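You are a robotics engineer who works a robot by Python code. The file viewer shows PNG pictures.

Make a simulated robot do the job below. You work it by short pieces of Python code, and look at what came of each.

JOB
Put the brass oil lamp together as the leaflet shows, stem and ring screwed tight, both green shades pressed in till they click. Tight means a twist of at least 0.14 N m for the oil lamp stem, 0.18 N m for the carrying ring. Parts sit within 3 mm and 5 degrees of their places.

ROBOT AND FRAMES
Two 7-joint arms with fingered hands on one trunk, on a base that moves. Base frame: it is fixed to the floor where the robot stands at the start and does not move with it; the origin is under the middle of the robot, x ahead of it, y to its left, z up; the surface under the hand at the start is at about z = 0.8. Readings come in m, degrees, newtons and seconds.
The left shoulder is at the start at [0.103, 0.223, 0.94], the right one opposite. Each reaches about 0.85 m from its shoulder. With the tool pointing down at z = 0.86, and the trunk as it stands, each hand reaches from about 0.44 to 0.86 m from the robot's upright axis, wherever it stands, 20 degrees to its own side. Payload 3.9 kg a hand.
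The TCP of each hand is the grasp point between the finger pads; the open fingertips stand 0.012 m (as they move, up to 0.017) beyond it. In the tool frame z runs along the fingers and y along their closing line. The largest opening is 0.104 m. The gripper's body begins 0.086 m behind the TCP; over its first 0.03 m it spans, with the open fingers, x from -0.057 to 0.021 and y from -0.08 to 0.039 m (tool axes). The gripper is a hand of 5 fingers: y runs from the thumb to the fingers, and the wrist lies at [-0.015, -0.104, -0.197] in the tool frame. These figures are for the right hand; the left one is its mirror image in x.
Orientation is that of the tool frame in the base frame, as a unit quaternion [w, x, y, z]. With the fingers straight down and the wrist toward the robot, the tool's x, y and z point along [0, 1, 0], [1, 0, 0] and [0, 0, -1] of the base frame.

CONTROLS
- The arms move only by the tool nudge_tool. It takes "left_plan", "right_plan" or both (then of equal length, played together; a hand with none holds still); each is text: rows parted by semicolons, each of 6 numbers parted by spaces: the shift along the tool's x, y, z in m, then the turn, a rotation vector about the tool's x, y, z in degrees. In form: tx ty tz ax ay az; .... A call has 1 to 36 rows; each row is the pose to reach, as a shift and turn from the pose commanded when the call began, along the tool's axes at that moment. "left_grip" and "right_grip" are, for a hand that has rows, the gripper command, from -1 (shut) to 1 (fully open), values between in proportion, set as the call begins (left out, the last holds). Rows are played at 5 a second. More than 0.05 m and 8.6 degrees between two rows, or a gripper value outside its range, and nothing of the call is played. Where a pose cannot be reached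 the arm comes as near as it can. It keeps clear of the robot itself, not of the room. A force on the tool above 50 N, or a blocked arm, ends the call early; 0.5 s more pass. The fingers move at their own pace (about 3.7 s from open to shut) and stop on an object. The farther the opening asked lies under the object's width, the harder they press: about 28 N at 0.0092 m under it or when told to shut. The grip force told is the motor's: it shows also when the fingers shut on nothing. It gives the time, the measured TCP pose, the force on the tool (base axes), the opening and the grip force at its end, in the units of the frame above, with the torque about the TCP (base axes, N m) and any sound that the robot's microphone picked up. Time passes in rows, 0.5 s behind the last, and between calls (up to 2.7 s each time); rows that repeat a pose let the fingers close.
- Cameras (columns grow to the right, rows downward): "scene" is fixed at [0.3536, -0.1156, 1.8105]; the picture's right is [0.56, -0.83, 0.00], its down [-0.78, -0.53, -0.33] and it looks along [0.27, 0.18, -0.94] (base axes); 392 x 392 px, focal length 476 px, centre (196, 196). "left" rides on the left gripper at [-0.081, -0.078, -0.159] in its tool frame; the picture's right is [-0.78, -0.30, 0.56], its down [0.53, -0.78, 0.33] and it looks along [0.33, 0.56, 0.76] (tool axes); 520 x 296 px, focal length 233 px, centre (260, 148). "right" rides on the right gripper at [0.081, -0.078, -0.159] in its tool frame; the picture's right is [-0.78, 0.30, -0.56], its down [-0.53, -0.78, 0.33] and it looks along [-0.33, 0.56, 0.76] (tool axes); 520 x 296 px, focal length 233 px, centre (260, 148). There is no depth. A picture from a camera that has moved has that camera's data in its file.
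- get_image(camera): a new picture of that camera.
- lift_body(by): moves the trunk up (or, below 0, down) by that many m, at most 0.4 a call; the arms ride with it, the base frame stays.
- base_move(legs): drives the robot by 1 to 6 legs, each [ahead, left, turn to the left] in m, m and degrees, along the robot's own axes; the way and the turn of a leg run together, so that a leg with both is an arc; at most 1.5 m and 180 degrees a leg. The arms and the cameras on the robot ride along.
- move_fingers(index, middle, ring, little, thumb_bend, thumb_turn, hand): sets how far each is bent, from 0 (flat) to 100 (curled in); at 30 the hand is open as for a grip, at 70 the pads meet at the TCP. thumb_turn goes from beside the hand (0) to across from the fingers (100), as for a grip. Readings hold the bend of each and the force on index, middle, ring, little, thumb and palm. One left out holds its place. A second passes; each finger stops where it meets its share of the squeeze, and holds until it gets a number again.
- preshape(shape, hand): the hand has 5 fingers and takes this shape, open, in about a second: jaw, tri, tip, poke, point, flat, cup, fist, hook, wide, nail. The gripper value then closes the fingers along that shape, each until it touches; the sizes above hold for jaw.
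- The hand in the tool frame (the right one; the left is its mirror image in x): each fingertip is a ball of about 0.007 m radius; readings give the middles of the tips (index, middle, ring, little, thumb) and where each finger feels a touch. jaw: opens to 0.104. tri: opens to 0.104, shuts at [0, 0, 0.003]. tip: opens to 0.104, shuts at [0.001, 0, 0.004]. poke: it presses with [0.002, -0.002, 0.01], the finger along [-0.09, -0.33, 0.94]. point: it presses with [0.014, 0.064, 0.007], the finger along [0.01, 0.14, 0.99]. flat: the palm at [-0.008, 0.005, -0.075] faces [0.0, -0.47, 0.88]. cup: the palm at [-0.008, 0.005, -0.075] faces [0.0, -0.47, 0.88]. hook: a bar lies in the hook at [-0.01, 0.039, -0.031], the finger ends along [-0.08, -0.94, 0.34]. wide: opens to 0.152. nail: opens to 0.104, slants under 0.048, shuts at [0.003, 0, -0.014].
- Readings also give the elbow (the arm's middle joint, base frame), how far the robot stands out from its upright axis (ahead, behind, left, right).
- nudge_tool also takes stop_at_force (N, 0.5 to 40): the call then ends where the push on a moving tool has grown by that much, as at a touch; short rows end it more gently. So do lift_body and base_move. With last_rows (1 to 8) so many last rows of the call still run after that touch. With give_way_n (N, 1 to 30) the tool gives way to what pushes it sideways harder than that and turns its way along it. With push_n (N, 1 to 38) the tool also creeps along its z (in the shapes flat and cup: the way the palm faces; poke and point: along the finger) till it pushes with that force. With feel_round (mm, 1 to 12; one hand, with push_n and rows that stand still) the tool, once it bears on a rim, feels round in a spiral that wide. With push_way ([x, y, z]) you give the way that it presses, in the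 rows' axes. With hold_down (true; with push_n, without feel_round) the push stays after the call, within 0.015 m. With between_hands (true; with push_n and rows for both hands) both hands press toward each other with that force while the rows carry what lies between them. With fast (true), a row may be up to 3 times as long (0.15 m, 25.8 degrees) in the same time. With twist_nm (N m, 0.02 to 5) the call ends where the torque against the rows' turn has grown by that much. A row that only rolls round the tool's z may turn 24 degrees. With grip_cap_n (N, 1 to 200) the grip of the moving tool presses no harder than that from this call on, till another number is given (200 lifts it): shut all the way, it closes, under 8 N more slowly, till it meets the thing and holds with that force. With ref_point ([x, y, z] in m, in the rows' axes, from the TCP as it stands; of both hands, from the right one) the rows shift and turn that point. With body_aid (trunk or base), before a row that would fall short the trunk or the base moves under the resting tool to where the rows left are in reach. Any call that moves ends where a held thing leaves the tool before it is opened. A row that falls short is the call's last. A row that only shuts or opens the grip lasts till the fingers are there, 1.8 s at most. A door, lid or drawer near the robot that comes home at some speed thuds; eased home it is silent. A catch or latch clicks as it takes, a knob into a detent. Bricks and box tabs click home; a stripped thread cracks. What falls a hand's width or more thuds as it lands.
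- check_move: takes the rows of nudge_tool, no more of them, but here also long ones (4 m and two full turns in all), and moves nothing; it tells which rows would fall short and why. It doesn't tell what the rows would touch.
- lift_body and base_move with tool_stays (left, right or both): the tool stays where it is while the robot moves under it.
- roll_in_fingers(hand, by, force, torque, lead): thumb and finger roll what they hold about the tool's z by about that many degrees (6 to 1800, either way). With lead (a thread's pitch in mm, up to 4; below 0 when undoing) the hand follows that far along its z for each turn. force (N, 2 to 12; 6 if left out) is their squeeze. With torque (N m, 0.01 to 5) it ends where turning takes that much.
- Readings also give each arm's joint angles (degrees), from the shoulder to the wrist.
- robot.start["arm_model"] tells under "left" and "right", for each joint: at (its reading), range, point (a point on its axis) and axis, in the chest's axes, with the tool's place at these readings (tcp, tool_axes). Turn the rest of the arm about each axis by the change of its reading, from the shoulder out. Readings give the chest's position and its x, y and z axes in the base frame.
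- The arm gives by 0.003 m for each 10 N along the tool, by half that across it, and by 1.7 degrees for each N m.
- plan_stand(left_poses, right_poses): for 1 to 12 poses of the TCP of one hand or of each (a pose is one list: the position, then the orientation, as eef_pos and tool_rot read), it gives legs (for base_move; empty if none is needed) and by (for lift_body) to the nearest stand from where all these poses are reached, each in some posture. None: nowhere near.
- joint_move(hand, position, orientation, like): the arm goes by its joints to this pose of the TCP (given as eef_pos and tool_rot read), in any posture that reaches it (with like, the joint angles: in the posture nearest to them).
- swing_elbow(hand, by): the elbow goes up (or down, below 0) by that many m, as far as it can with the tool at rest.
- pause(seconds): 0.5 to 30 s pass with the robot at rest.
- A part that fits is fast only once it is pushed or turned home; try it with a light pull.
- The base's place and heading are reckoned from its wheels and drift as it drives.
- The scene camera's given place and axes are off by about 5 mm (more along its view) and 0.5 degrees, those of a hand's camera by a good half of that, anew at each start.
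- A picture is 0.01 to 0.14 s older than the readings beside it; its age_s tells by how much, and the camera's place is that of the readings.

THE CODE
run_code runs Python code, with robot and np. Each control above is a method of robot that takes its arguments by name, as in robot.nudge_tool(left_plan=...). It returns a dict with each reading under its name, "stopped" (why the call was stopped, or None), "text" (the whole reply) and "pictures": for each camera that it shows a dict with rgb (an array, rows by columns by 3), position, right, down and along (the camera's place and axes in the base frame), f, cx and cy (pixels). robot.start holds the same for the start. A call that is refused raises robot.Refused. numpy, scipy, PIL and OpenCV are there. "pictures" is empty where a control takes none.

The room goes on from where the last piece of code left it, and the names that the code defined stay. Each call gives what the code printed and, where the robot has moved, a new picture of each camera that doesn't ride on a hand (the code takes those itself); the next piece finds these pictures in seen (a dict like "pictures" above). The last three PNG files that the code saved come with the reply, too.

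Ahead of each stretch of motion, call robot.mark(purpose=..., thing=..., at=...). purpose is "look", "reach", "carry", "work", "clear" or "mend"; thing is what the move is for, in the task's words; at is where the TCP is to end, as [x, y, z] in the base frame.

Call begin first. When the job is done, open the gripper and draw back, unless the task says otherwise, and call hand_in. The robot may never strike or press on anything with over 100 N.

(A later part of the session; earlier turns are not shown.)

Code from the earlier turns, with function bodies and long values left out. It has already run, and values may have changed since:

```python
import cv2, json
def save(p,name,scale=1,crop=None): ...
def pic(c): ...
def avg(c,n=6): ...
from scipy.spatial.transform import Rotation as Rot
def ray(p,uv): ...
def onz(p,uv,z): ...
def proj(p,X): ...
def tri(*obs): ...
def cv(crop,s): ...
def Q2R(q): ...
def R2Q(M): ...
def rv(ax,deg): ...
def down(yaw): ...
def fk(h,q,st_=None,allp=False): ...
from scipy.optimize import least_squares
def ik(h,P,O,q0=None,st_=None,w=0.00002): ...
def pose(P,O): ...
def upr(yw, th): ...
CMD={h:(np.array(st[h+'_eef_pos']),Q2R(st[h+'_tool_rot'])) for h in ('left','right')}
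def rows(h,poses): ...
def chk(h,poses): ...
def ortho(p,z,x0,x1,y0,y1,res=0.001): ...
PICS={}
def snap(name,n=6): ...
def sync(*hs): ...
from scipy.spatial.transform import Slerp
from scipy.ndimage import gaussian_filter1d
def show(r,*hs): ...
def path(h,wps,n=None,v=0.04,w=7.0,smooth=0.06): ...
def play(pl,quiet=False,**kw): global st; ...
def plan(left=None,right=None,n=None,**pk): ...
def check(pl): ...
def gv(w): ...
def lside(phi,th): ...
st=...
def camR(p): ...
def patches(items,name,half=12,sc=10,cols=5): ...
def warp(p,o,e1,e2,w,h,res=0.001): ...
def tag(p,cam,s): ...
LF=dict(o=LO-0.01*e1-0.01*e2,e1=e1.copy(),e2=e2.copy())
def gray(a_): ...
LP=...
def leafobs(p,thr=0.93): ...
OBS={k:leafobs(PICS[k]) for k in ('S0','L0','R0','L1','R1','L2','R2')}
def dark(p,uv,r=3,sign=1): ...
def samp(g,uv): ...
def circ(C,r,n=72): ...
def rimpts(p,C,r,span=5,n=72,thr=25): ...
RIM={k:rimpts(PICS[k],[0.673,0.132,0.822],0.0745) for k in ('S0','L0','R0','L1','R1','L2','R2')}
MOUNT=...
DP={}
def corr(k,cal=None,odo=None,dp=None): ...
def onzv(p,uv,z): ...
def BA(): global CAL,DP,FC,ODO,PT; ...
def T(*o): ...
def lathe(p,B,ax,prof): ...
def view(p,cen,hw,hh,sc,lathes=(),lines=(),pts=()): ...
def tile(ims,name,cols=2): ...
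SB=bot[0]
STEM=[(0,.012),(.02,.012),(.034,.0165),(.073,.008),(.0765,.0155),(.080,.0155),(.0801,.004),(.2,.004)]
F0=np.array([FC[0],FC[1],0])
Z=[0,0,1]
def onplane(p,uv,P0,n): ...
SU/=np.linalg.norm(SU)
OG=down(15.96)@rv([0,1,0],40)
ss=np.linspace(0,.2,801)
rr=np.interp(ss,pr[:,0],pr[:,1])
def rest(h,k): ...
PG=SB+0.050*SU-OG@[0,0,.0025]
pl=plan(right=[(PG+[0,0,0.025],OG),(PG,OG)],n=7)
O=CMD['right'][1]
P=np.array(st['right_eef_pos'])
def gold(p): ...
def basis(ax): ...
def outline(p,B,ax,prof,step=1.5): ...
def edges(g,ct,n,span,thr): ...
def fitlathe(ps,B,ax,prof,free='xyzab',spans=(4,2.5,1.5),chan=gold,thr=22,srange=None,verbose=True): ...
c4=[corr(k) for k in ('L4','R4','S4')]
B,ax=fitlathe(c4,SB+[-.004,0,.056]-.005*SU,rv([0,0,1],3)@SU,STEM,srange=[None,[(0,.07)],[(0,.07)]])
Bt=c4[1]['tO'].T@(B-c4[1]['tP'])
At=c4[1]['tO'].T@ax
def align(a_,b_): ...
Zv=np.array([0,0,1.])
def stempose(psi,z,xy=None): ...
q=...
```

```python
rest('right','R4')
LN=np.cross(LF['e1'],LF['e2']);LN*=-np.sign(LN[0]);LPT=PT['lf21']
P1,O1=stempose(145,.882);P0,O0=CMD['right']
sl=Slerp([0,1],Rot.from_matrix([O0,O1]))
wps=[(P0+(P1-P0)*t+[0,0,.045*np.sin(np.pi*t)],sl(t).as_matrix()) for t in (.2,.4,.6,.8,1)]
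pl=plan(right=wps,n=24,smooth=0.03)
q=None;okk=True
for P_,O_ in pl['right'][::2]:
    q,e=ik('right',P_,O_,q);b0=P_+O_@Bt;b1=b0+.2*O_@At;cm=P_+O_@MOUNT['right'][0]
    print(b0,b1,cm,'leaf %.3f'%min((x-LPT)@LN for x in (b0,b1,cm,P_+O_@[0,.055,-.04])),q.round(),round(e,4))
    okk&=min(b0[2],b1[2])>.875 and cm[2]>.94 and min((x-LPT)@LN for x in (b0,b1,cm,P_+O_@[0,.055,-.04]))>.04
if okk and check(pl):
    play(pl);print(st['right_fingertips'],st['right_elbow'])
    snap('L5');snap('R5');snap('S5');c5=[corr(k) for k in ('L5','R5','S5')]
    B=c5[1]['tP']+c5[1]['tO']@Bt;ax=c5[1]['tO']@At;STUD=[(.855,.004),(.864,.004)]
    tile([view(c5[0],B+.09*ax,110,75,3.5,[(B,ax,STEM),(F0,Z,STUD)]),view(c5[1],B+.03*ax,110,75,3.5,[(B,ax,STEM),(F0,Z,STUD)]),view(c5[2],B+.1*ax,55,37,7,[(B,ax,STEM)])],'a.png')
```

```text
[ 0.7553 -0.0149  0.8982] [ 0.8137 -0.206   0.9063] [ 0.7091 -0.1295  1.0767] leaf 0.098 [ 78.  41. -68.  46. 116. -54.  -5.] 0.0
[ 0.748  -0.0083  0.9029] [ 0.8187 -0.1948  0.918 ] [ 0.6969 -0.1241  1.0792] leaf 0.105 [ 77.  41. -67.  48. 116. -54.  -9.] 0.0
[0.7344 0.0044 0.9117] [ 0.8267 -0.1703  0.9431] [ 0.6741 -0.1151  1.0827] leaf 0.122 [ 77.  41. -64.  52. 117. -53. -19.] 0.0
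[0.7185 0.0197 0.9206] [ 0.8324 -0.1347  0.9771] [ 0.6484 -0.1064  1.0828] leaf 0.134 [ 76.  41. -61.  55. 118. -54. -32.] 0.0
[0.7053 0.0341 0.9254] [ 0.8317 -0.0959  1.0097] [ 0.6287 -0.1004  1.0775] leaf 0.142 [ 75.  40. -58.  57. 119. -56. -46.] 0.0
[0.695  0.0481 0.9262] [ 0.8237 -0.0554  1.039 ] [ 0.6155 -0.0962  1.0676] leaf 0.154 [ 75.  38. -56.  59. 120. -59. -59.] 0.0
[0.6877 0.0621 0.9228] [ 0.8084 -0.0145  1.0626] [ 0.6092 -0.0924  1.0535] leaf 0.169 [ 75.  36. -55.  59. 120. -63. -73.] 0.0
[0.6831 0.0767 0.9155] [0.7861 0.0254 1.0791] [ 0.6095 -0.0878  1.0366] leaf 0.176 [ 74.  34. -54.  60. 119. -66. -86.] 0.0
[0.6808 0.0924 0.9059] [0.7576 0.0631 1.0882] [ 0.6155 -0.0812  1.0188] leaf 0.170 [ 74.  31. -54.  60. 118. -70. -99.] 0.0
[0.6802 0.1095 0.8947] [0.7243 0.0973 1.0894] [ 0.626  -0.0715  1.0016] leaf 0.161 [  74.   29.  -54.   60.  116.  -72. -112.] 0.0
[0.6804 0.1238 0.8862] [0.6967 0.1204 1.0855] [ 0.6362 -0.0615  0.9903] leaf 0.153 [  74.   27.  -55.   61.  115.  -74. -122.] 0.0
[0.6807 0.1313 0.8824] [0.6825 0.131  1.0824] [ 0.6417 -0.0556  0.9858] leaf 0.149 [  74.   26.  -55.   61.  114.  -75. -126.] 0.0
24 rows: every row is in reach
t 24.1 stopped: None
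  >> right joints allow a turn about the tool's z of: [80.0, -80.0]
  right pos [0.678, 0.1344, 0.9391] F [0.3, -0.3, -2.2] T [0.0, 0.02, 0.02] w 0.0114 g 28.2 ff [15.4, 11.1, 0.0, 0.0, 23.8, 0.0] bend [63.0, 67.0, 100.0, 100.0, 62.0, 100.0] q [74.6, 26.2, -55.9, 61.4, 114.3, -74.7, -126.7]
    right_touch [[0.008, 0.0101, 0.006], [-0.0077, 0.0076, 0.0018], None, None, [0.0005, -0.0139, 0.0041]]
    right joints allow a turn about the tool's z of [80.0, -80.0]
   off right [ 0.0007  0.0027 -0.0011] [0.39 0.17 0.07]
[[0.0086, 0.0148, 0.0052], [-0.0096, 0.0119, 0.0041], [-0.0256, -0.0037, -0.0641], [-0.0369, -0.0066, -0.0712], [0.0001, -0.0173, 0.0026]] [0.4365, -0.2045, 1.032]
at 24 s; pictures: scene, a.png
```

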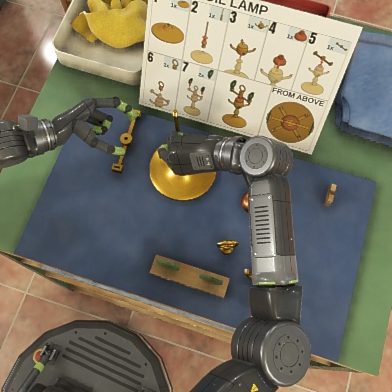

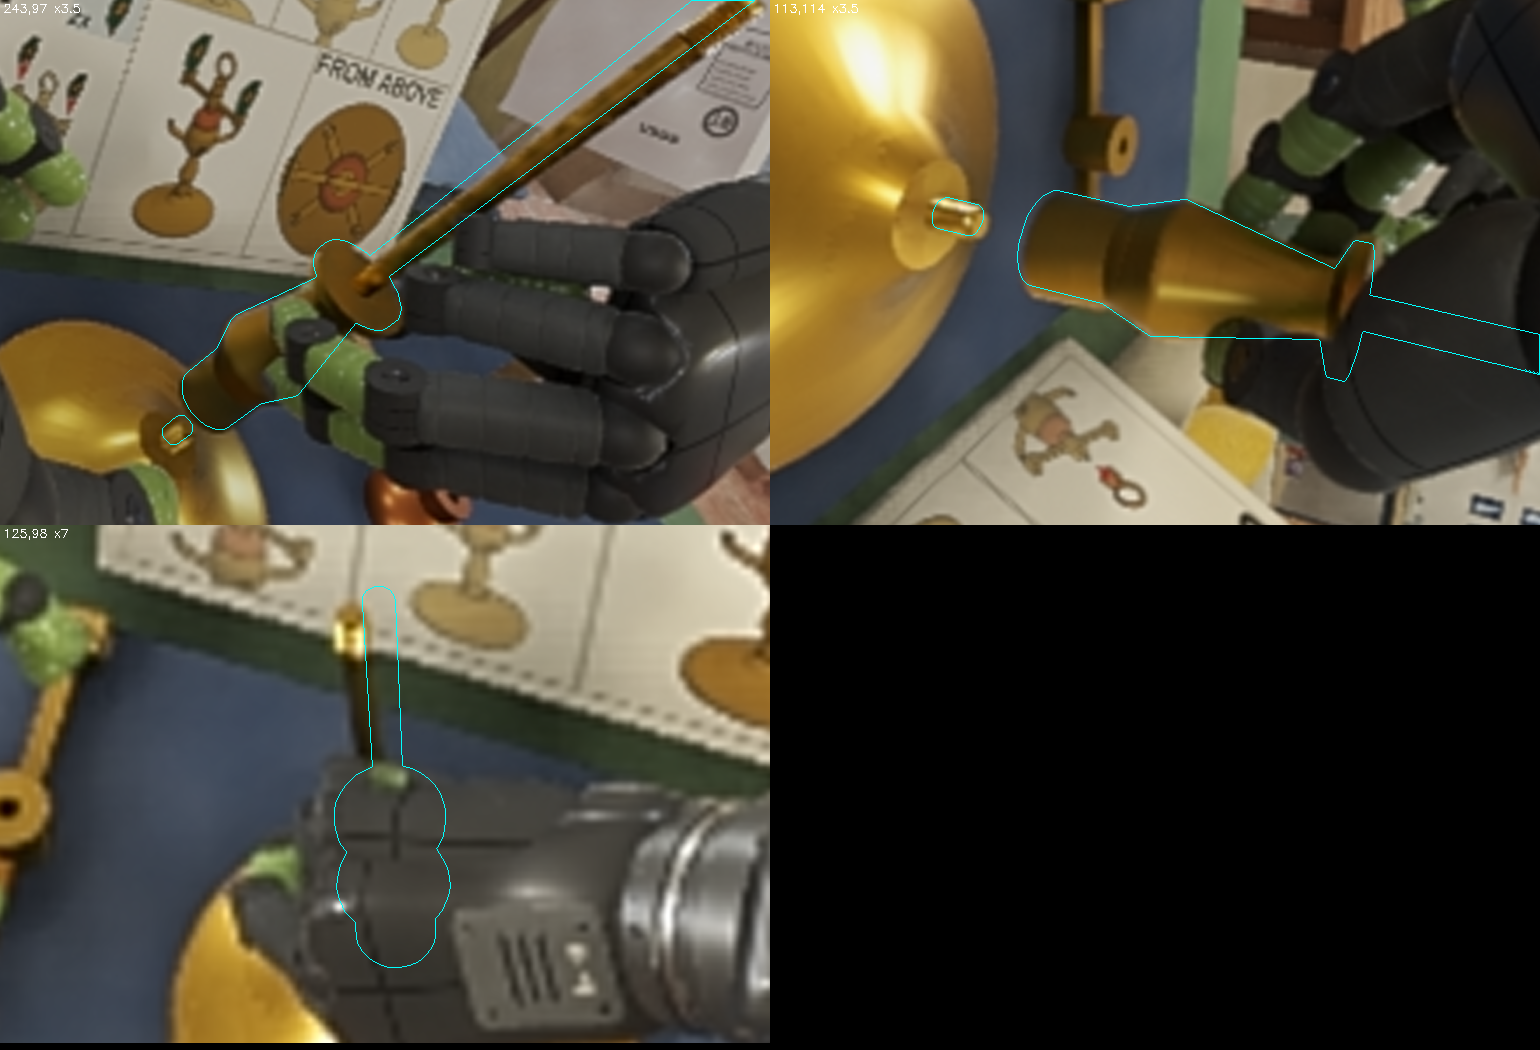

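```python
LF['o']=LF['o']+LN*((LPT-LF['o'])@LN)
def addview(k,holes=(),rim=True,leaf=True):
    c_=corr(k);o={}
    if leaf:
        w,X=warp(corr('S0'),LF['o'],LF['e1'],LF['e2'],440,320);rg=gray(w);w2,_=warp(c_,LF['o'],LF['e1'],LF['e2'],440,320);g=np.pad(gray(w2),12)
        if ((X-c_['position'])@c_['along']).min()>0.01:
          for i in range(len(LP)):
            if 'lf%d'%i not in PT: continue
            Y=PT['lf%d'%i];x=int(round((Y-LF['o'])@LF['e1']*1e3));y=int(round(320-(Y-LF['o'])@LF['e2']*1e3));hs=30 if i in (0,3,12,22,26) else 17
            x0,x1,y0,y1=max(x-hs,13),min(x+hs,426),max(y-hs,13),min(y+hs,306)
            if (w2[y0:y1,x0:x1].sum(-1)<3).any(): continue
            m=cv2.matchTemplate(g[y0+2:y1+22,x0+2:x1+22],rg[y0:y1,x0:x1],cv2.TM_CCOEFF_NORMED);j,i2=np.unravel_index(m.argmax(),m.shape)
            if m.max()<.93 or not(0<j<20 and 0<i2<20): continue
            sub=lambda a_,b_,c_:0.5*(a_-c_)/(a_-2*b_+c_)
            Y0=onplane(corr('S0'),proj(corr('S0'),Y),LF['o'],LN)
            o['lf%d'%i]=proj(c_,Y0+0.001*(i2-10+sub(*m[j,i2-1:i2+2]))*LF['e1']-0.001*(j-10+sub(*m[j-1:j+2,i2]))*LF['e2'])
    for n_ in holes: o[n_]=dark(c_,proj(c_,PT[n_]),max(3,1.35*.0043*c_['f']/((PT[n_]-c_['position'])@c_['along'])))
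    OBS[k]=o
    if rim: RIM[k]=rimpts(c_,FC[:3],FC[3],span=3)
    print(k,len(o),len(RIM.get(k,[])))
addview('R5',['armhole']);addview('R4',['caphole']);addview('R3',['caphole'])
BA();DP['L5']=DP['L2'];print(PICS['L5']['raw'][0]-PICS['L2']['raw'][0])
F0=np.array([FC[0],FC[1],0])
c5=[corr(k) for k in ('L5','R5','S5')]
tile([view(c5[0],B+.19*ax,25,25,9),view(c5[2],B+.19*ax,25,25,9),view(c5[0],B+.0*ax,25,25,9,[(F0,Z,STUD)]),view(c5[1],B,45,45,5,[(F0,Z,STUD)]),view(c5[0],B+.08*ax,25,25,9)],'a.png',3)
```

```text
R5 1 57
R4 16 72
R3 7 46
S0 px rms 0.06 rim mm med -0.08 mad 0.22 
L0 px rms 0.10 rim mm med -0.10 mad 0.23 [-0.12  0.12  0.04 -0.02  0.04 -0.01]
R0 px rms 0.05 rim mm med 0.03 mad 0.29 [ 0.02 -0.1  -0.08 -0.04  0.06 -0.01]
L1 px rms 0.37 rim mm med -0.08 mad 0.16 [ 0.2   0.18 -0.06  0.03  0.    0.06]
R1 px rms 0.04 rim mm med 0.09 mad 0.26 [ 0.29  0.02  0.07 -0.01 -0.1   0.01]
L2 px rms 0.13 rim mm med -0.12 mad 0.20 [ 0.17 -0.15  0.35 -0.04 -0.05  0.03]
R2 px rms 0.10 rim mm med -0.00 mad 0.17 [-0.42 -0.21  0.03  0.01  0.01 -0.02]
R5 px rms 0.04 rim mm med 0.06 mad 0.20 [-0.17  0.26 -0.13  0.01  0.05 -0.01]
R4 px rms 0.04 rim mm med -0.00 mad 0.22 [ 0.09 -0.2   0.11  0.02 -0.01  0.03]
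R3 px rms 0.07 rim mm med -0.05 mad 0.19 [-0.13  0.1  -0.33 -0.02  0.05  0.05]
tip R2 R2 [-0.1 -0.6]; tip R2 R2 [ 0.  -1.4]; tip R2 R2 [-0.   0.6]; tip L2 L2 [0.7 0.6]; tip L2 L2 [-0.3 -0.6]; tip L2 L2 [-0.6  0.4]; tip L2 R2 [-0.4 -0.1]; tip L2 R2 [1.6 0.4]; tip S2 R2 [-0.5  0. ]; tip S2 R2 [-0.   0.1]; tip S2 L2 [-0.1  0.1]; 
scene [ 1.79 -2.08  5.55 -0.03  0.23  0.07] [2.46 2.52 1.48 0.14 0.13 0.08]
left [-1.    0.44  3.11  0.02  0.09 -0.26] [0.54 0.56 0.64 0.1  0.1  0.09]
right [ 0.73 -1.16  3.51 -0.14  0.13 -0.06] [0.42 0.48 0.62 0.08 0.08 0.08]
odo [-0.0018  0.0003  0.0014] foot [0.6811 0.1321 0.8192 0.0751] [0.0003 0.0004 0.0005 0.0001]
{'armhole': array([0.6651, 0.2755, 0.8348]), 'caphole': array([ 0.7013, -0.0402,  0.8449]), 'fonthole': array([ 0.5506, -0.1703,  0.8624]), 'matFL': array([0.707 , 0.4307, 0.8104]), 'matFR': array([ 0.8965, -0.2447,  0.8105]), 'slotA': array([0.7311, 0.2991, 0.8306]), 'slotB': array([0.5988, 0.2522, 0.8307])}
[-0.002   0.0009 -0.0016]
at 24 s; pictures: a.png
```

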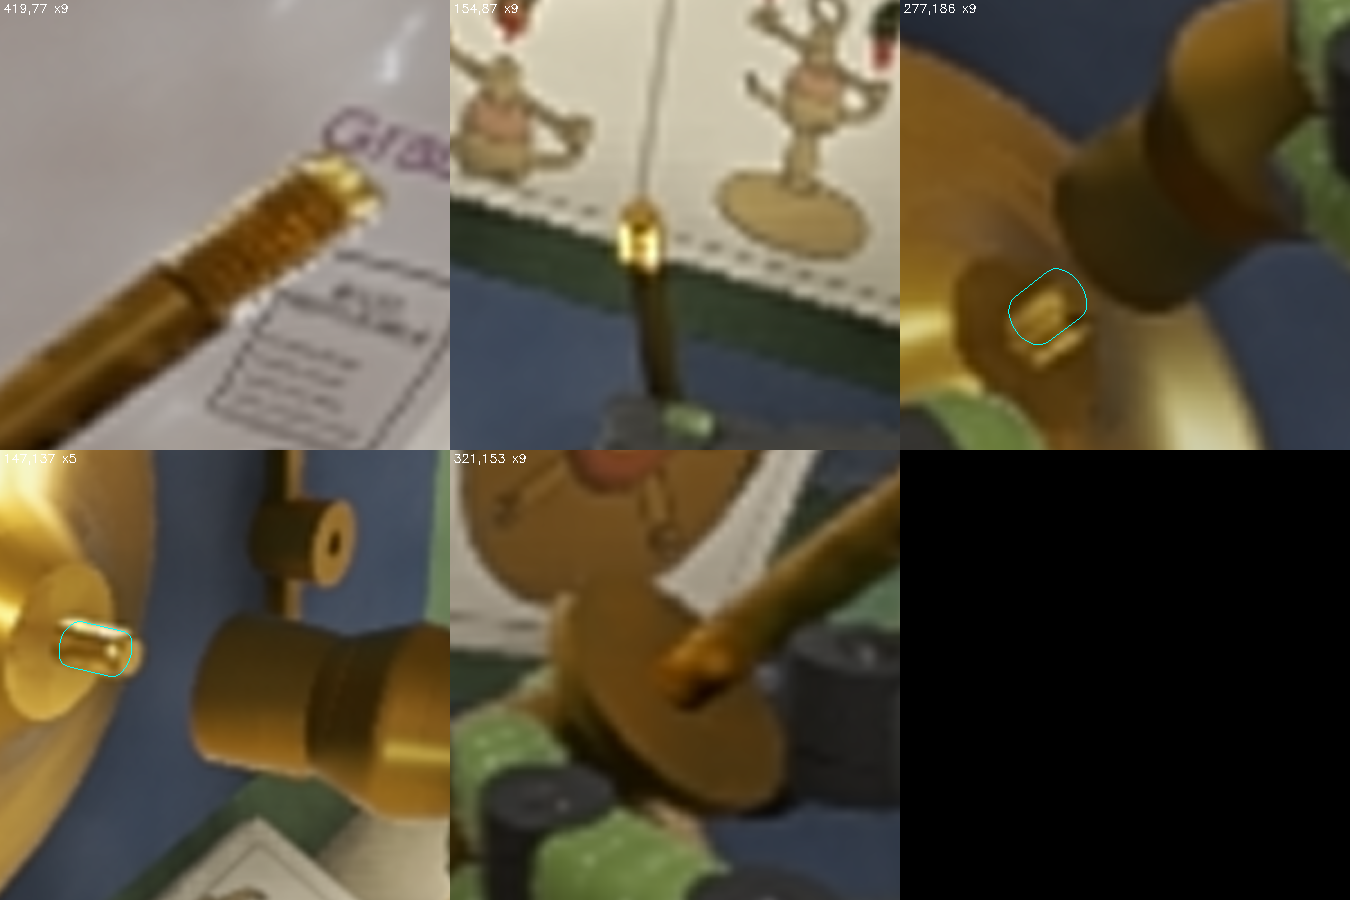

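```python
def resect(k,holes=(),rim=True,leaf=True):
    addview(k,holes,rim,leaf);o=OBS[k];ns=list(o)
    def f(d):
        c_=corr(k,dp={k:d});r=[d/np.r_[[.0008]*3,[np.radians(.1)]*3]]
        if ns: r.append((proj(c_,np.array([PT[n] for n in ns]))-np.array([o[n] for n in ns])).ravel()/.25)
        if rim and len(RIM[k]): r.append(np.clip(np.linalg.norm(onzv(c_,RIM[k],FC[2])[:,:2]-FC[:2],axis=1)-FC[3],-.004,.004)/.0008)
        return np.concatenate(r)
    s=least_squares(f,np.zeros(6),loss='soft_l1',x_scale=.001);DP[k]=s.x;print('  resect',k,(s.x*np.r_[[1e3]*3,[57.3]*3]).round(2),'mad %.2f'%np.median(abs(s.fun)))
    return corr(k)
c5[0]=resect('L5')
STUD=[(.855,.004),(.865,.004),(.8665,.003)]
STEM=[(0,.012),(.02,.012),(.034,.0165),(.073,.008),(.0765,.0155),(.080,.0155),(.0801,.004),(.187,.004),(.1871,.0037),(.199,.0037),(.2,.003)]
tp=tri((c5[0],(419+350/9,77+180/9)),(c5[2],(154+(641-450)/9,87+213/9)));cl=tri((c5[0],(321+(686-450)/9,153+(678-450)/9)),(c5[1],(113+(1352-770)/3.5,114+312/3.5)));print(tp,cl)
ax=tp[0]-cl[0];ax/=np.linalg.norm(ax);print(ax)
B,ax=fitlathe(c5,tp[0]-.2*ax,ax,STEM,spans=(3,2,1.5),thr=15)
tile([view(c5[0],B+.1*ax,110,75,3.5,[(B,ax,STEM),(F0,Z,STUD)]),view(c5[1],B+.03*ax,80,54,4.8,[(B,ax,STEM),(F0,Z,STUD)]),view(c5[2],B+.1*ax,55,37,7,[(B,ax,STEM)]),view(c5[0],B,38,26,10,[(B,ax,STEM),(F0,Z,STUD)])],'a.png')
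print(c5[1]['tO'].T@(B-c5[1]['tP']),c5[1]['tO'].T@ax,Bt,At)
```

```text
L5 22 52
  resect L5 [ 1.73  0.62  1.19  0.   -0.04 -0.05] mad 0.20
(array([0.6756, 0.1371, 1.0829]), array([0., 0.])) (array([0.6821, 0.1327, 0.9633]), array([0.0012, 0.0012]))
[-0.0542  0.0366  0.9979]
fit [0.6868 0.1321 0.8836] [-0.0613  0.0284  0.9977] n [151, 11, 33] mad 0.22
[ 0.041  -0.0091  0.0415] [-0.7362  0.0808 -0.6719] [ 0.0417 -0.003   0.0407] [-0.7447  0.0098 -0.6673]
at 24 s; pictures: a.png
```

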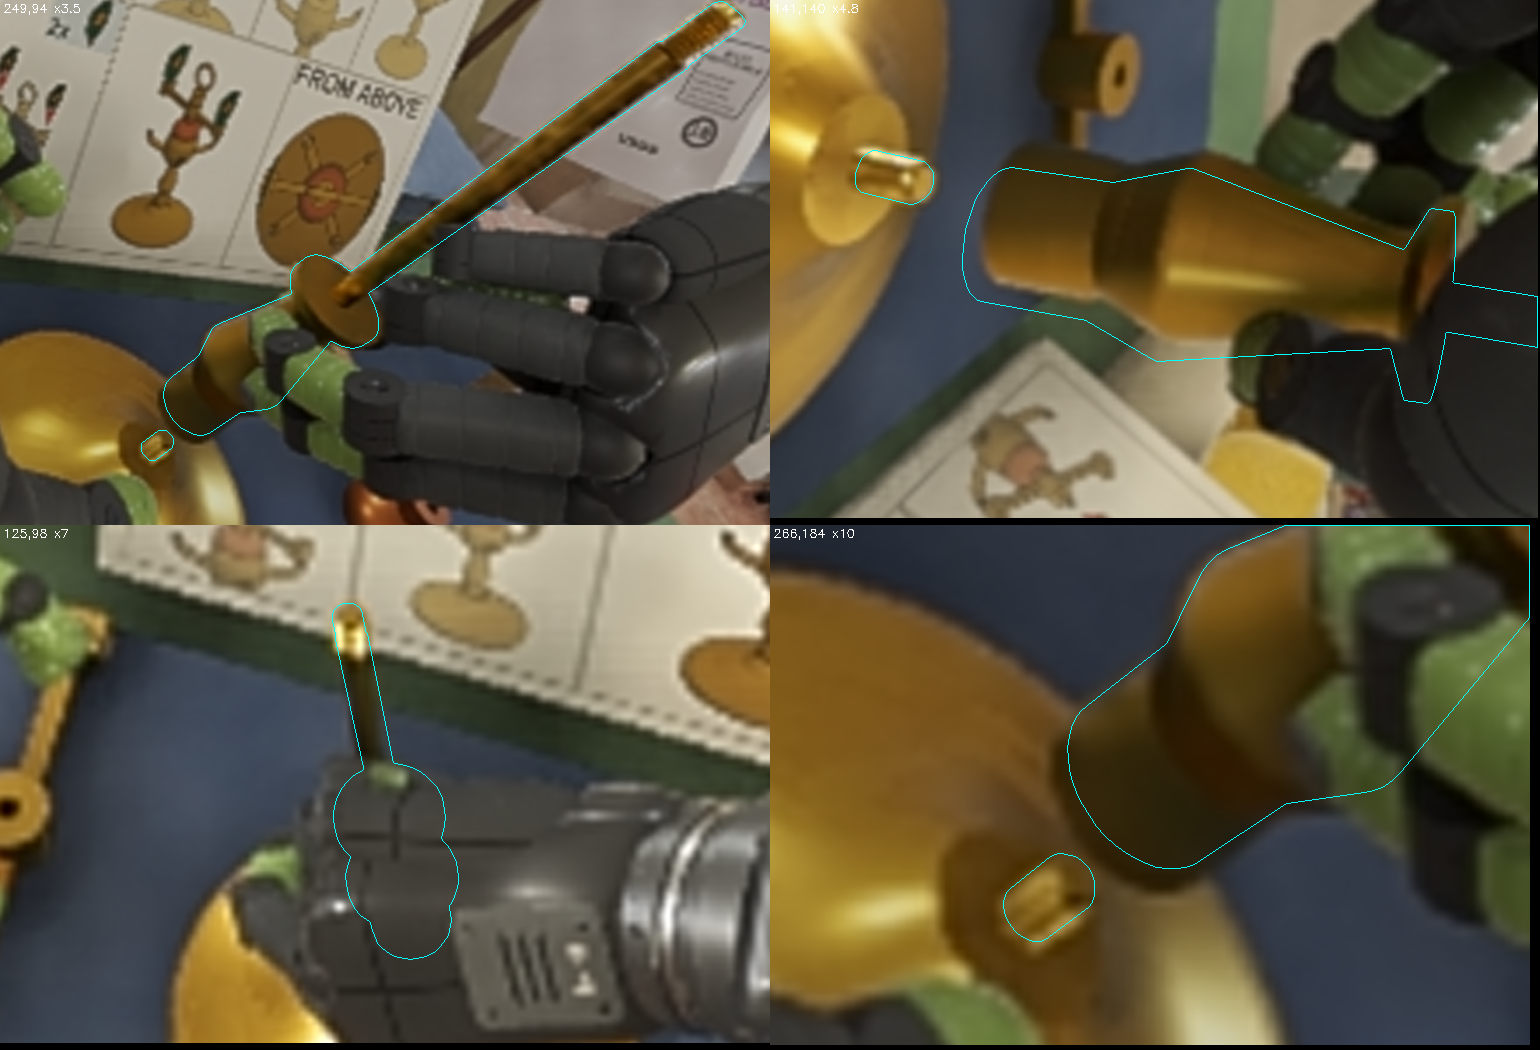

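```python
def edges(g,ct,n,span,thr):
    s=np.arange(-span-1.5,span+1.51,.1);xy=ct[:,None]+s[None,:,None]*n[:,None];r=np.arange(len(ct))
    if g.ndim==3:
        v=np.stack([samp(g[...,j],xy) for j in range(3)],-1);d=np.linalg.norm(gaussian_filter1d(v,5,axis=1,order=1),axis=-1)*np.exp(-.5*(s/(1.5*span))**2);i=d[:,15:-15].argmax(1)+15;con=np.linalg.norm(v[r,i-14]-v[r,i+14],axis=-1)
    else:
        v=samp(g,xy);d=-gaussian_filter1d(v,5,axis=1,order=1);i=d[:,15:-15].argmax(1)+15;con=v[r,i-14]-v[r,i+14]
    return s[i],(con>thr)&(i>15)&(i<len(s)-16)
col=lambda p:6.5*np.sqrt(np.clip(p['rgb'],0,None))
bt=tri((c5[1],(141+(1012-770)/4.8,140+212/4.8)),(c5[0],(266+36,184+28.3)));print(bt,np.linalg.norm(tp[0]-bt[0]))
B,ax=fitlathe(c5,bt[0],tp[0]-bt[0],STEM,spans=(3,2,1.5),chan=col,thr=10,srange=[None,[(0,.08)],[(.13,.2)]])
tile([view(c5[0],B+.1*ax,110,75,3.5,[(B,ax,STEM),(F0,Z,STUD)]),view(c5[1],B+.03*ax,80,54,4.8,[(B,ax,STEM),(F0,Z,STUD)]),view(c5[2],B+.1*ax,55,37,7,[(B,ax,STEM)]),view(c5[0],B,38,26,10,[(B,ax,STEM),(F0,Z,STUD)])],'a.png')
print(c5[1]['tO'].T@(B-c5[1]['tP']),c5[1]['tO'].T@ax,Bt,At,c5[1]['tP'],CMD['right'][0])
```

```text
(array([0.6826, 0.1349, 0.8833]), array([0.0005, 0.0005])) 0.19972638475743337
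fit [0.6828 0.1357 0.8845] [-0.0364  0.0104  0.9993] n [220, 136, 27] mad 0.41
[ 0.0399 -0.0037  0.0414] [-0.7373  0.0502 -0.6737] [ 0.0417 -0.003   0.0407] [-0.7447  0.0098 -0.6673] [0.6779 0.1338 0.9419] [0.6773 0.1317 0.9402]
at 24 s; pictures: a.png
```

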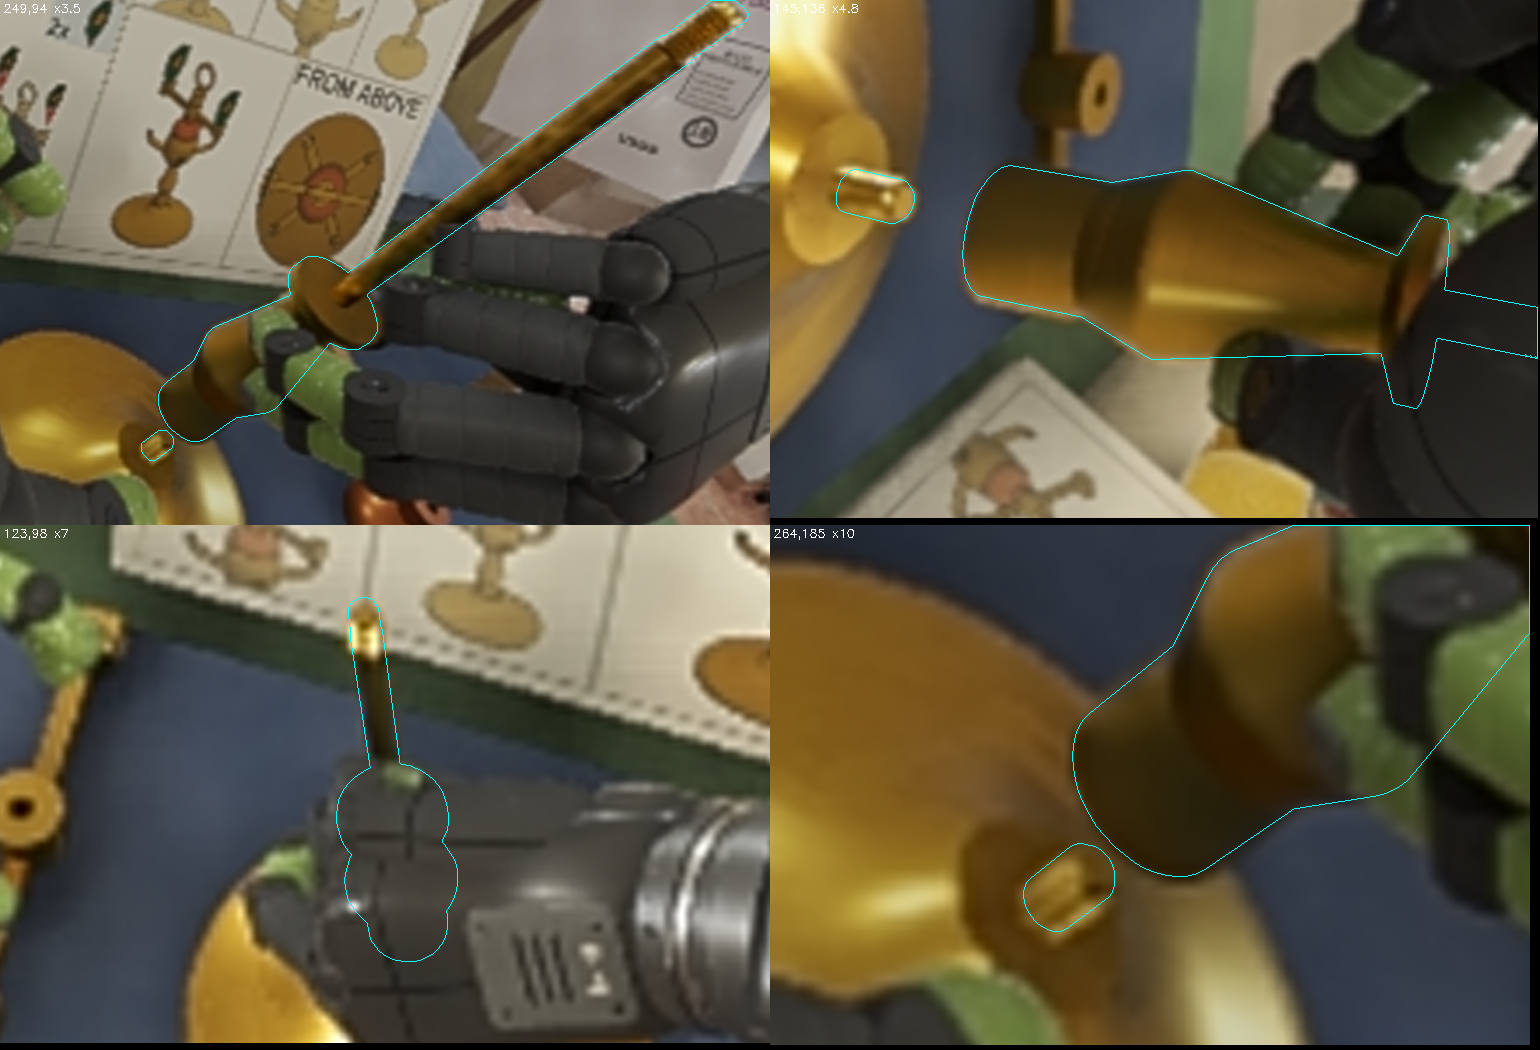

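```python
def rest(h,k):
    c_=corr(k);CMD[h]=(c_['tP'],c_['tO'])
rest('right','R5');Bt=c5[1]['tO'].T@(B-c5[1]['tP']);At=c5[1]['tO'].T@ax
P1,O1=stempose(145,.869)
play(plan(right=[(P1,O1)],n=4))
def stemlook(i,holes=(),leafR=False):
    global B,ax,cs
    snap('L%d'%i);snap('R%d'%i);snap('S%d'%i);cs=[resect('L%d'%i),resect('R%d'%i,holes,leaf=leafR),corr('S%d'%i)]
    B,ax=fitlathe(cs,cs[1]['tP']+cs[1]['tO']@Bt,cs[1]['tO']@At,STEM,spans=(4,2,1.5),chan=col,thr=10,srange=[None,[(0,.08)],[(.13,.2)]])
    print('in tool',cs[1]['tO'].T@(B-cs[1]['tP']),cs[1]['tO'].T@ax,'was',Bt,At,'tool',cs[1]['tP'])
    tile([view(cs[0],B+.1*ax,110,75,3.5,[(B,ax,STEM),(F0,Z,STUD)]),view(cs[1],B+.03*ax,80,54,4.8,[(B,ax,STEM),(F0,Z,STUD)])],'a.png')
stemlook(6)
```

```text
t 25.3 stopped: None
  >> right joints allow a turn about the tool's z of: [130.0, -80.0]
  right pos [0.6769, 0.1297, 0.9243] F [-0.6, 0.0, -3.4] T [0.0, 0.02, -0.01] w 0.0113 g 27.9 ff [15.6, 10.4, 0.0, 4.3, 25.0, 0.0] bend [65.0, 68.0, 100.0, 100.0, 62.0, 100.0] q [73.2, 26.0, -55.4, 59.4, 114.9, -75.7, -128.1]
    right_touch [[0.0067, 0.0095, 0.0064], [-0.0079, 0.0064, 0.0026], None, [-0.0389, -0.0008, -0.0486], [-0.002, -0.013, 0.0037]]
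    right joints allow a turn about the tool's z of [130.0, -80.0]
   off right [-0.0014  0.0001 -0.0022] [-0.36 -0.29  0.05]
L6 22 51
  resect L6 [ 1.65  0.59  1.23  0.   -0.05 -0.05] mad 0.21
R6 0 39
  resect R6 [ 0.97 -1.98 -0.61 -0.04 -0.02 -0.  ] mad 0.30
fit [0.6825 0.1298 0.866 ] [-0.0257  0.0205  0.9995] n [194, 132, 27] mad 0.39
in tool [ 0.0413 -0.0059  0.0427] [-0.7368  0.0738 -0.6721] was [ 0.0399 -0.0037  0.0414] [-0.7373  0.0502 -0.6737] tool [0.6777 0.1288 0.9255]
at 25 s; pictures: scene, a.png
```

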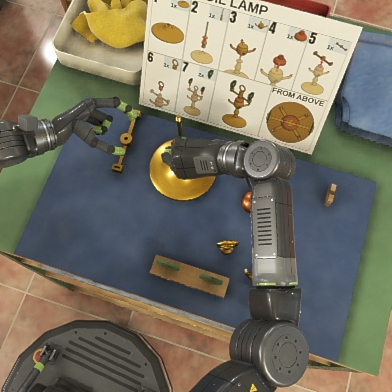

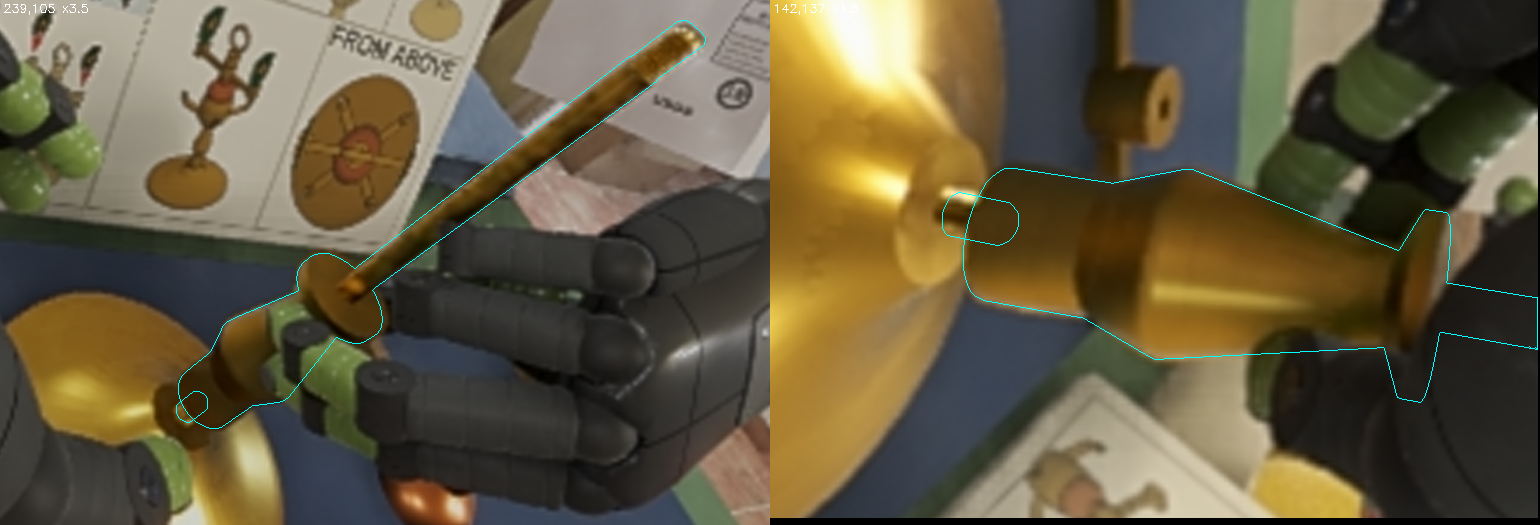

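```python
cs[1]=resect('R6',['armhole'],leaf=True)
B,ax=fitlathe(cs,B,ax,STEM,spans=(3,2,1.5),chan=col,thr=10,srange=[None,[(0,.08)],[(.13,.2)]])
print('in tool',cs[1]['tO'].T@(B-cs[1]['tP']),cs[1]['tO'].T@ax,'was',Bt,At,'tool',cs[1]['tP'])
tile([view(cs[0],B,38,26,10,[(B,ax,STEM),(F0,Z,STUD)],lines=[circ(F0+[0,0,.855],.0135)]),view(cs[1],B+.01*ax,57,39,6.6,[(B,ax,STEM),(F0,Z,STUD)],lines=[circ(F0+[0,0,.855],.0135)],pts=[PT['armhole']])],'a.png')
save(np.clip(128+2*(PICS['R6']['rgb']-PICS['R5']['rgb']),0,255),'b.png',5,(170,130,320,240))
```

```text
R6 1 66
  resect R6 [ 1.11 -1.98 -0.62 -0.07 -0.02 -0.03] mad 0.23
fit [0.6827 0.1297 0.866 ] [-0.0262  0.0207  0.9994] n [194, 130, 27] mad 0.38
in tool [ 0.0414 -0.0059  0.0426] [-0.7363  0.0739 -0.6726] was [ 0.0399 -0.0037  0.0414] [-0.7373  0.0502 -0.6737] tool [0.6778 0.1288 0.9255]
at 25 s; pictures: a.png, b.png
```

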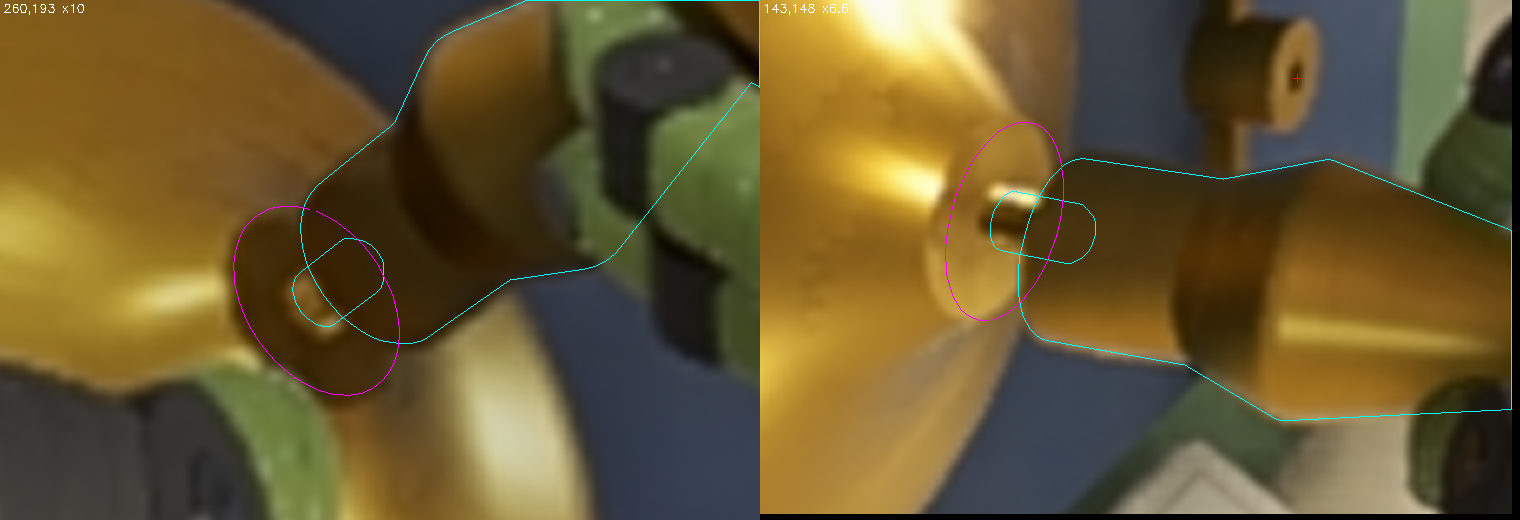

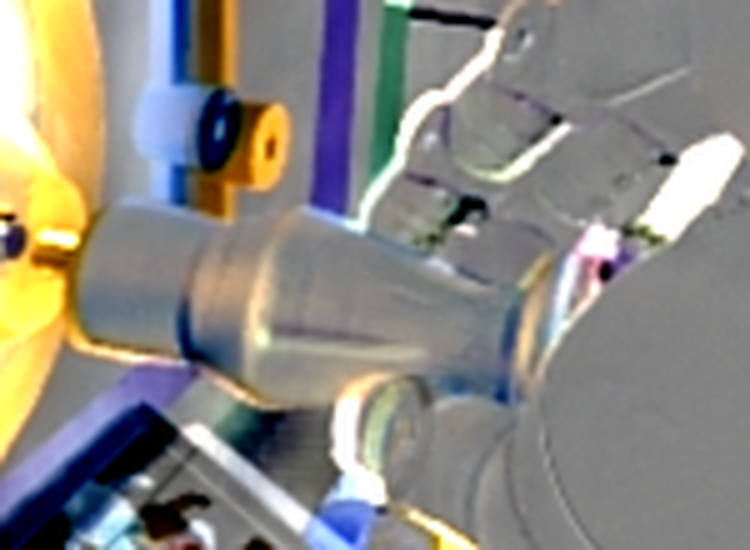

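```python
STUD=[(.8535,.004),(.8645,.004),(.866,.003)]
rest('right','R6');Bt=cs[1]['tO'].T@(B-cs[1]['tP']);At=cs[1]['tO'].T@ax
robot.mark(purpose='carry',thing='oil lamp stem',at=stempose(145,.862)[0].tolist())
play({'right':[stempose(145,z) for z in (.867,.867,.866,.865,.864,.863,.862,.861,.860,.859,.858,.857,.856)]},stop_at_force=3.5)
stemlook(7,['armhole'],True)
```

```text
t 28.7 stopped: stopped in row 13 (right hand): the force on the tool changed by as much as was asked; the commanded pose now lies on the row's line, as far along as the tool got
  >> right joints allow a turn about the tool's z of: [90.0, -70.0]
  >> stopped in row 13 (right hand): the force on the tool changed by as much as was asked; the commanded pose now lies on the row's line, as far along as the tool got
  right pos [0.6772, 0.1306, 0.915] F [0.7, -1.3, -3.3] T [0.06, -0.28, 0.0] w 0.0113 g 27.6 ff [13.6, 9.9, 0.0, 7.6, 25.9, 0.0] bend [65.0, 68.0, 100.0, 100.0, 62.0, 100.0] q [71.7, 25.4, -54.4, 58.2, 115.6, -75.4, -129.2]
    right_touch [[0.0077, 0.0098, 0.006], [-0.0085, 0.0068, 0.0025], None, [-0.0411, 0.0013, -0.0464], [-0.0005, -0.0129, 0.0037]]
    right joints allow a turn about the tool's z of [90.0, -70.0]
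   off right [-0.0006  0.0006 -0.0006] [ 0.53 -0.12 -0.45]
L7 22 49
  resect L7 [ 1.69  0.62  1.19  0.01 -0.04 -0.06] mad 0.17
R7 1 42
  resect R7 [ 1.06 -1.21 -1.12 -0.01  0.04 -0.07] mad 0.23
fit [0.6816 0.1317 0.8557] [-0.0078  0.0055  1.    ] n [177, 124, 28] mad 0.37
in tool [ 0.0425 -0.0065  0.0429] [-0.7421  0.0864 -0.6647] was [ 0.0414 -0.0059  0.0426] [-0.7363  0.0739 -0.6726] tool [0.6779 0.1298 0.9163]
at 29 s; pictures: scene, a.png
```

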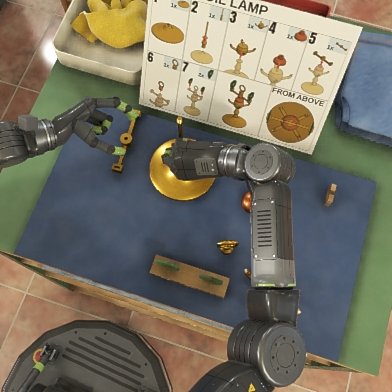

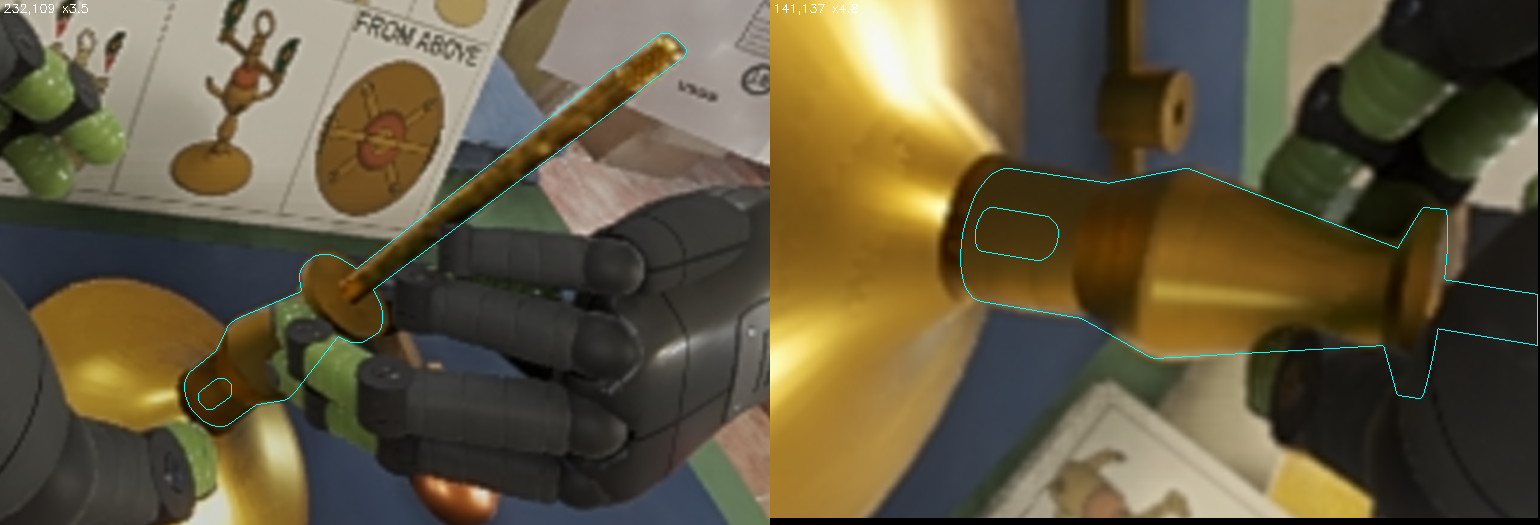

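```python
rest('right','R7');P0,O0=CMD['right'];Bt=cs[1]['tO'].T@(B-cs[1]['tP']);At=cs[1]['tO'].T@ax
def about(P,O,deg,C=None,dz=0):
    C=F0 if C is None else C;Rz=rv([0,0,1],deg);return C+Rz@(P-C)+[0,0,dz],Rz@O
Ob=rv([0,1,0],-0.5)@O0
poses=[about(P0,Ob,-d,dz=-0.0005) for d in (2,6,12,19,26,33,40,47,54,61,66,69,70)]
robot.mark(purpose='work',thing='oil lamp stem',at=poses[-1][0].tolist())
if check({'right':poses}):
    play({'right':poses},push_n=4,push_way=(O0.T@[0,0,-1.]).tolist(),twist_nm=0.2)
    stemlook(8,[],True)
```

```text
13 rows: every row is in reach
t 31.7 stopped: None
  >> right joints allow a turn about the tool's z of: [120.0, -160.0]
  right pos [0.6776, 0.1347, 0.9152] F [2.7, -3.4, 1.6] T [-0.06, 0.09, 0.01] w 0.0114 g 28.4 ff [15.0, 11.7, 0.0, 0.1, 27.2, 0.1] bend [65.0, 68.0, 100.0, 100.0, 62.0, 100.0] q [62.7, 26.9, -60.4, 100.4, 23.5, -60.9, -13.6]
    right_touch [[0.0064, 0.0101, 0.0062], [-0.0079, 0.0078, 0.0028], None, None, [-0.0009, -0.0128, 0.0026]]
    right joints allow a turn about the tool's z of [120.0, -160.0]
   off right [-0.0003  0.0004 -0.0006] [-0.43  0.77  0.23]
L8 22 51
  resect L8 [ 1.62  0.56  1.34  0.   -0.04 -0.06] mad 0.20
R8 6 67
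  resect R8 [-0.24 -0.1   0.06  0.04 -0.04 -0.01] mad 0.30
fit [0.6803 0.1319 0.8529] [0.0009 0.0069 1.    ] n [122, 129, 27] mad 0.48
in tool [ 0.0441 -0.0053  0.0442] [-0.7396  0.0669 -0.6697] was [ 0.0425 -0.0065  0.0429] [-0.7421  0.0864 -0.6647] tool [0.6776 0.1343 0.9155]
at 32 s; pictures: scene, a.png
```

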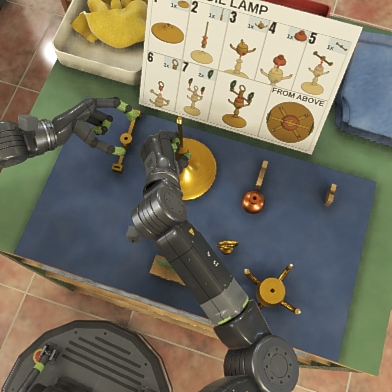

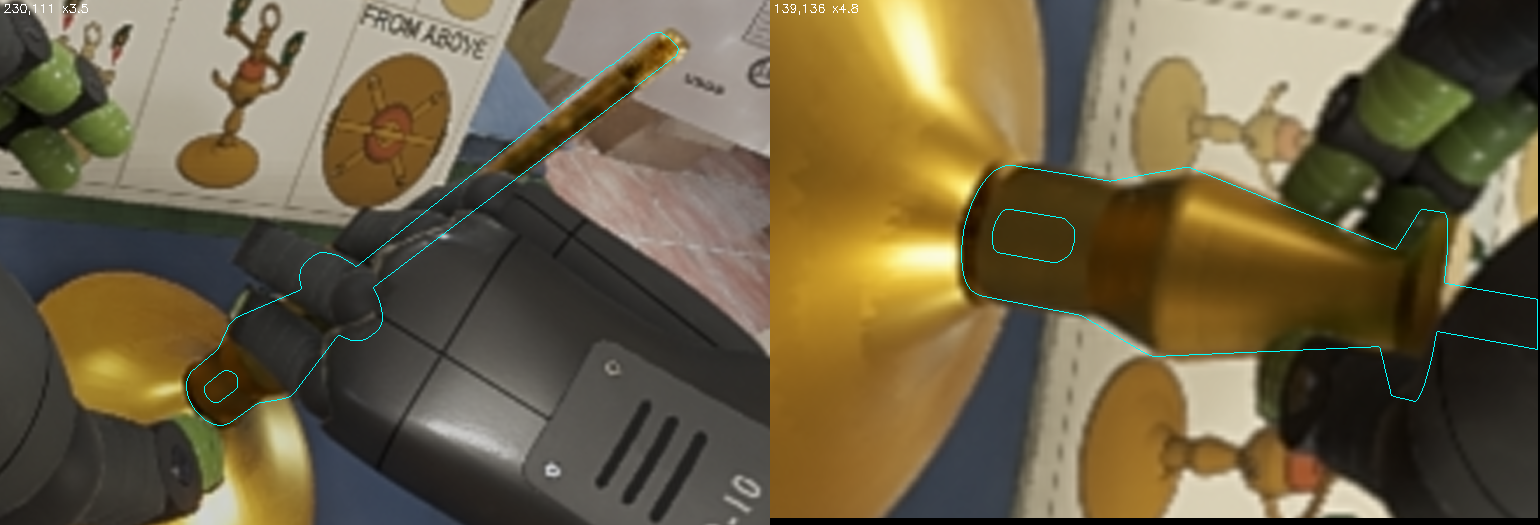

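```python
rest('right','R8');P0,O0=CMD['right']
back=np.array([np.cos(np.radians(165)),np.sin(np.radians(165)),0])
Otop=down(45);Ptop=F0+[0,0,1.08]
sl=Slerp([0,1],Rot.from_matrix([O0,Otop]))
wps=[(P0+0.025*back+[0,0,.02],O0),(P0+0.06*back+[0,0,.09],sl(.35).as_matrix()),(Ptop+0.045*back,sl(.8).as_matrix()),(Ptop,Otop)]
pl=plan(right=wps,n=14,smooth=.04)
HP=np.array([[.009,.033,.004],[-.009,.034,.004],[0,-.034,.003],[-.028,.0265,-.037],[-.026,-.002,-.041],[-.04,0,-.05],[-.043,.02,-.048],[-.05,0,-.085],[-.05,.03,-.08],[0,0,-.085]])
def clear_stem(P_,O_,HP=HP):
    X=P_+HP@O_.T;r_=np.linalg.norm(X[:,:2]-F0[:2],axis=1);return min(np.hypot(ss+.8555-z,rr-r).min() for r,z in zip(r_,X[:,2]))-.0075
LHP=CMD['left'][0]+np.array([[-.009,.04,.004],[0,-.04,.003],[-.005,-.05,-.04],[-.012,-.04,-.08],[-.081,-.078,-.159]])@CMD['left'][1].T
print([round(clear_stem(*p),3) for p in [(P0,O0)]+pl['right']])
HB=np.r_[HP,[[.081,-.078,-.159],[0,.03,-.08],[0,0,-.13],[-.015,-.104,-.197]]]
print([round(np.linalg.norm((p[0]+HB@p[1].T)[:,None]-LHP,axis=2).min(),3) for p in [(P0,O0)]+pl['right']])
check(pl)
```

```text
[np.float64(0.003), np.float64(0.007), np.float64(0.013), np.float64(0.023), np.float64(0.033), np.float64(0.036), np.float64(0.039), np.float64(0.04), np.float64(0.036), np.float64(0.031), np.float64(0.029), np.float64(0.025), np.float64(0.024), np.float64(0.028), np.float64(0.029)]
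[np.float64(0.053), np.float64(0.051), np.float64(0.048), np.float64(0.056), np.float64(0.063), np.float64(0.059), np.float64(0.064), np.float64(0.079), np.float64(0.095), np.float64(0.11), np.float64(0.123), np.float64(0.13), np.float64(0.133), np.float64(0.136), np.float64(0.137)]
14 rows: every row is in reach
at 32 s; pictures: scene
```

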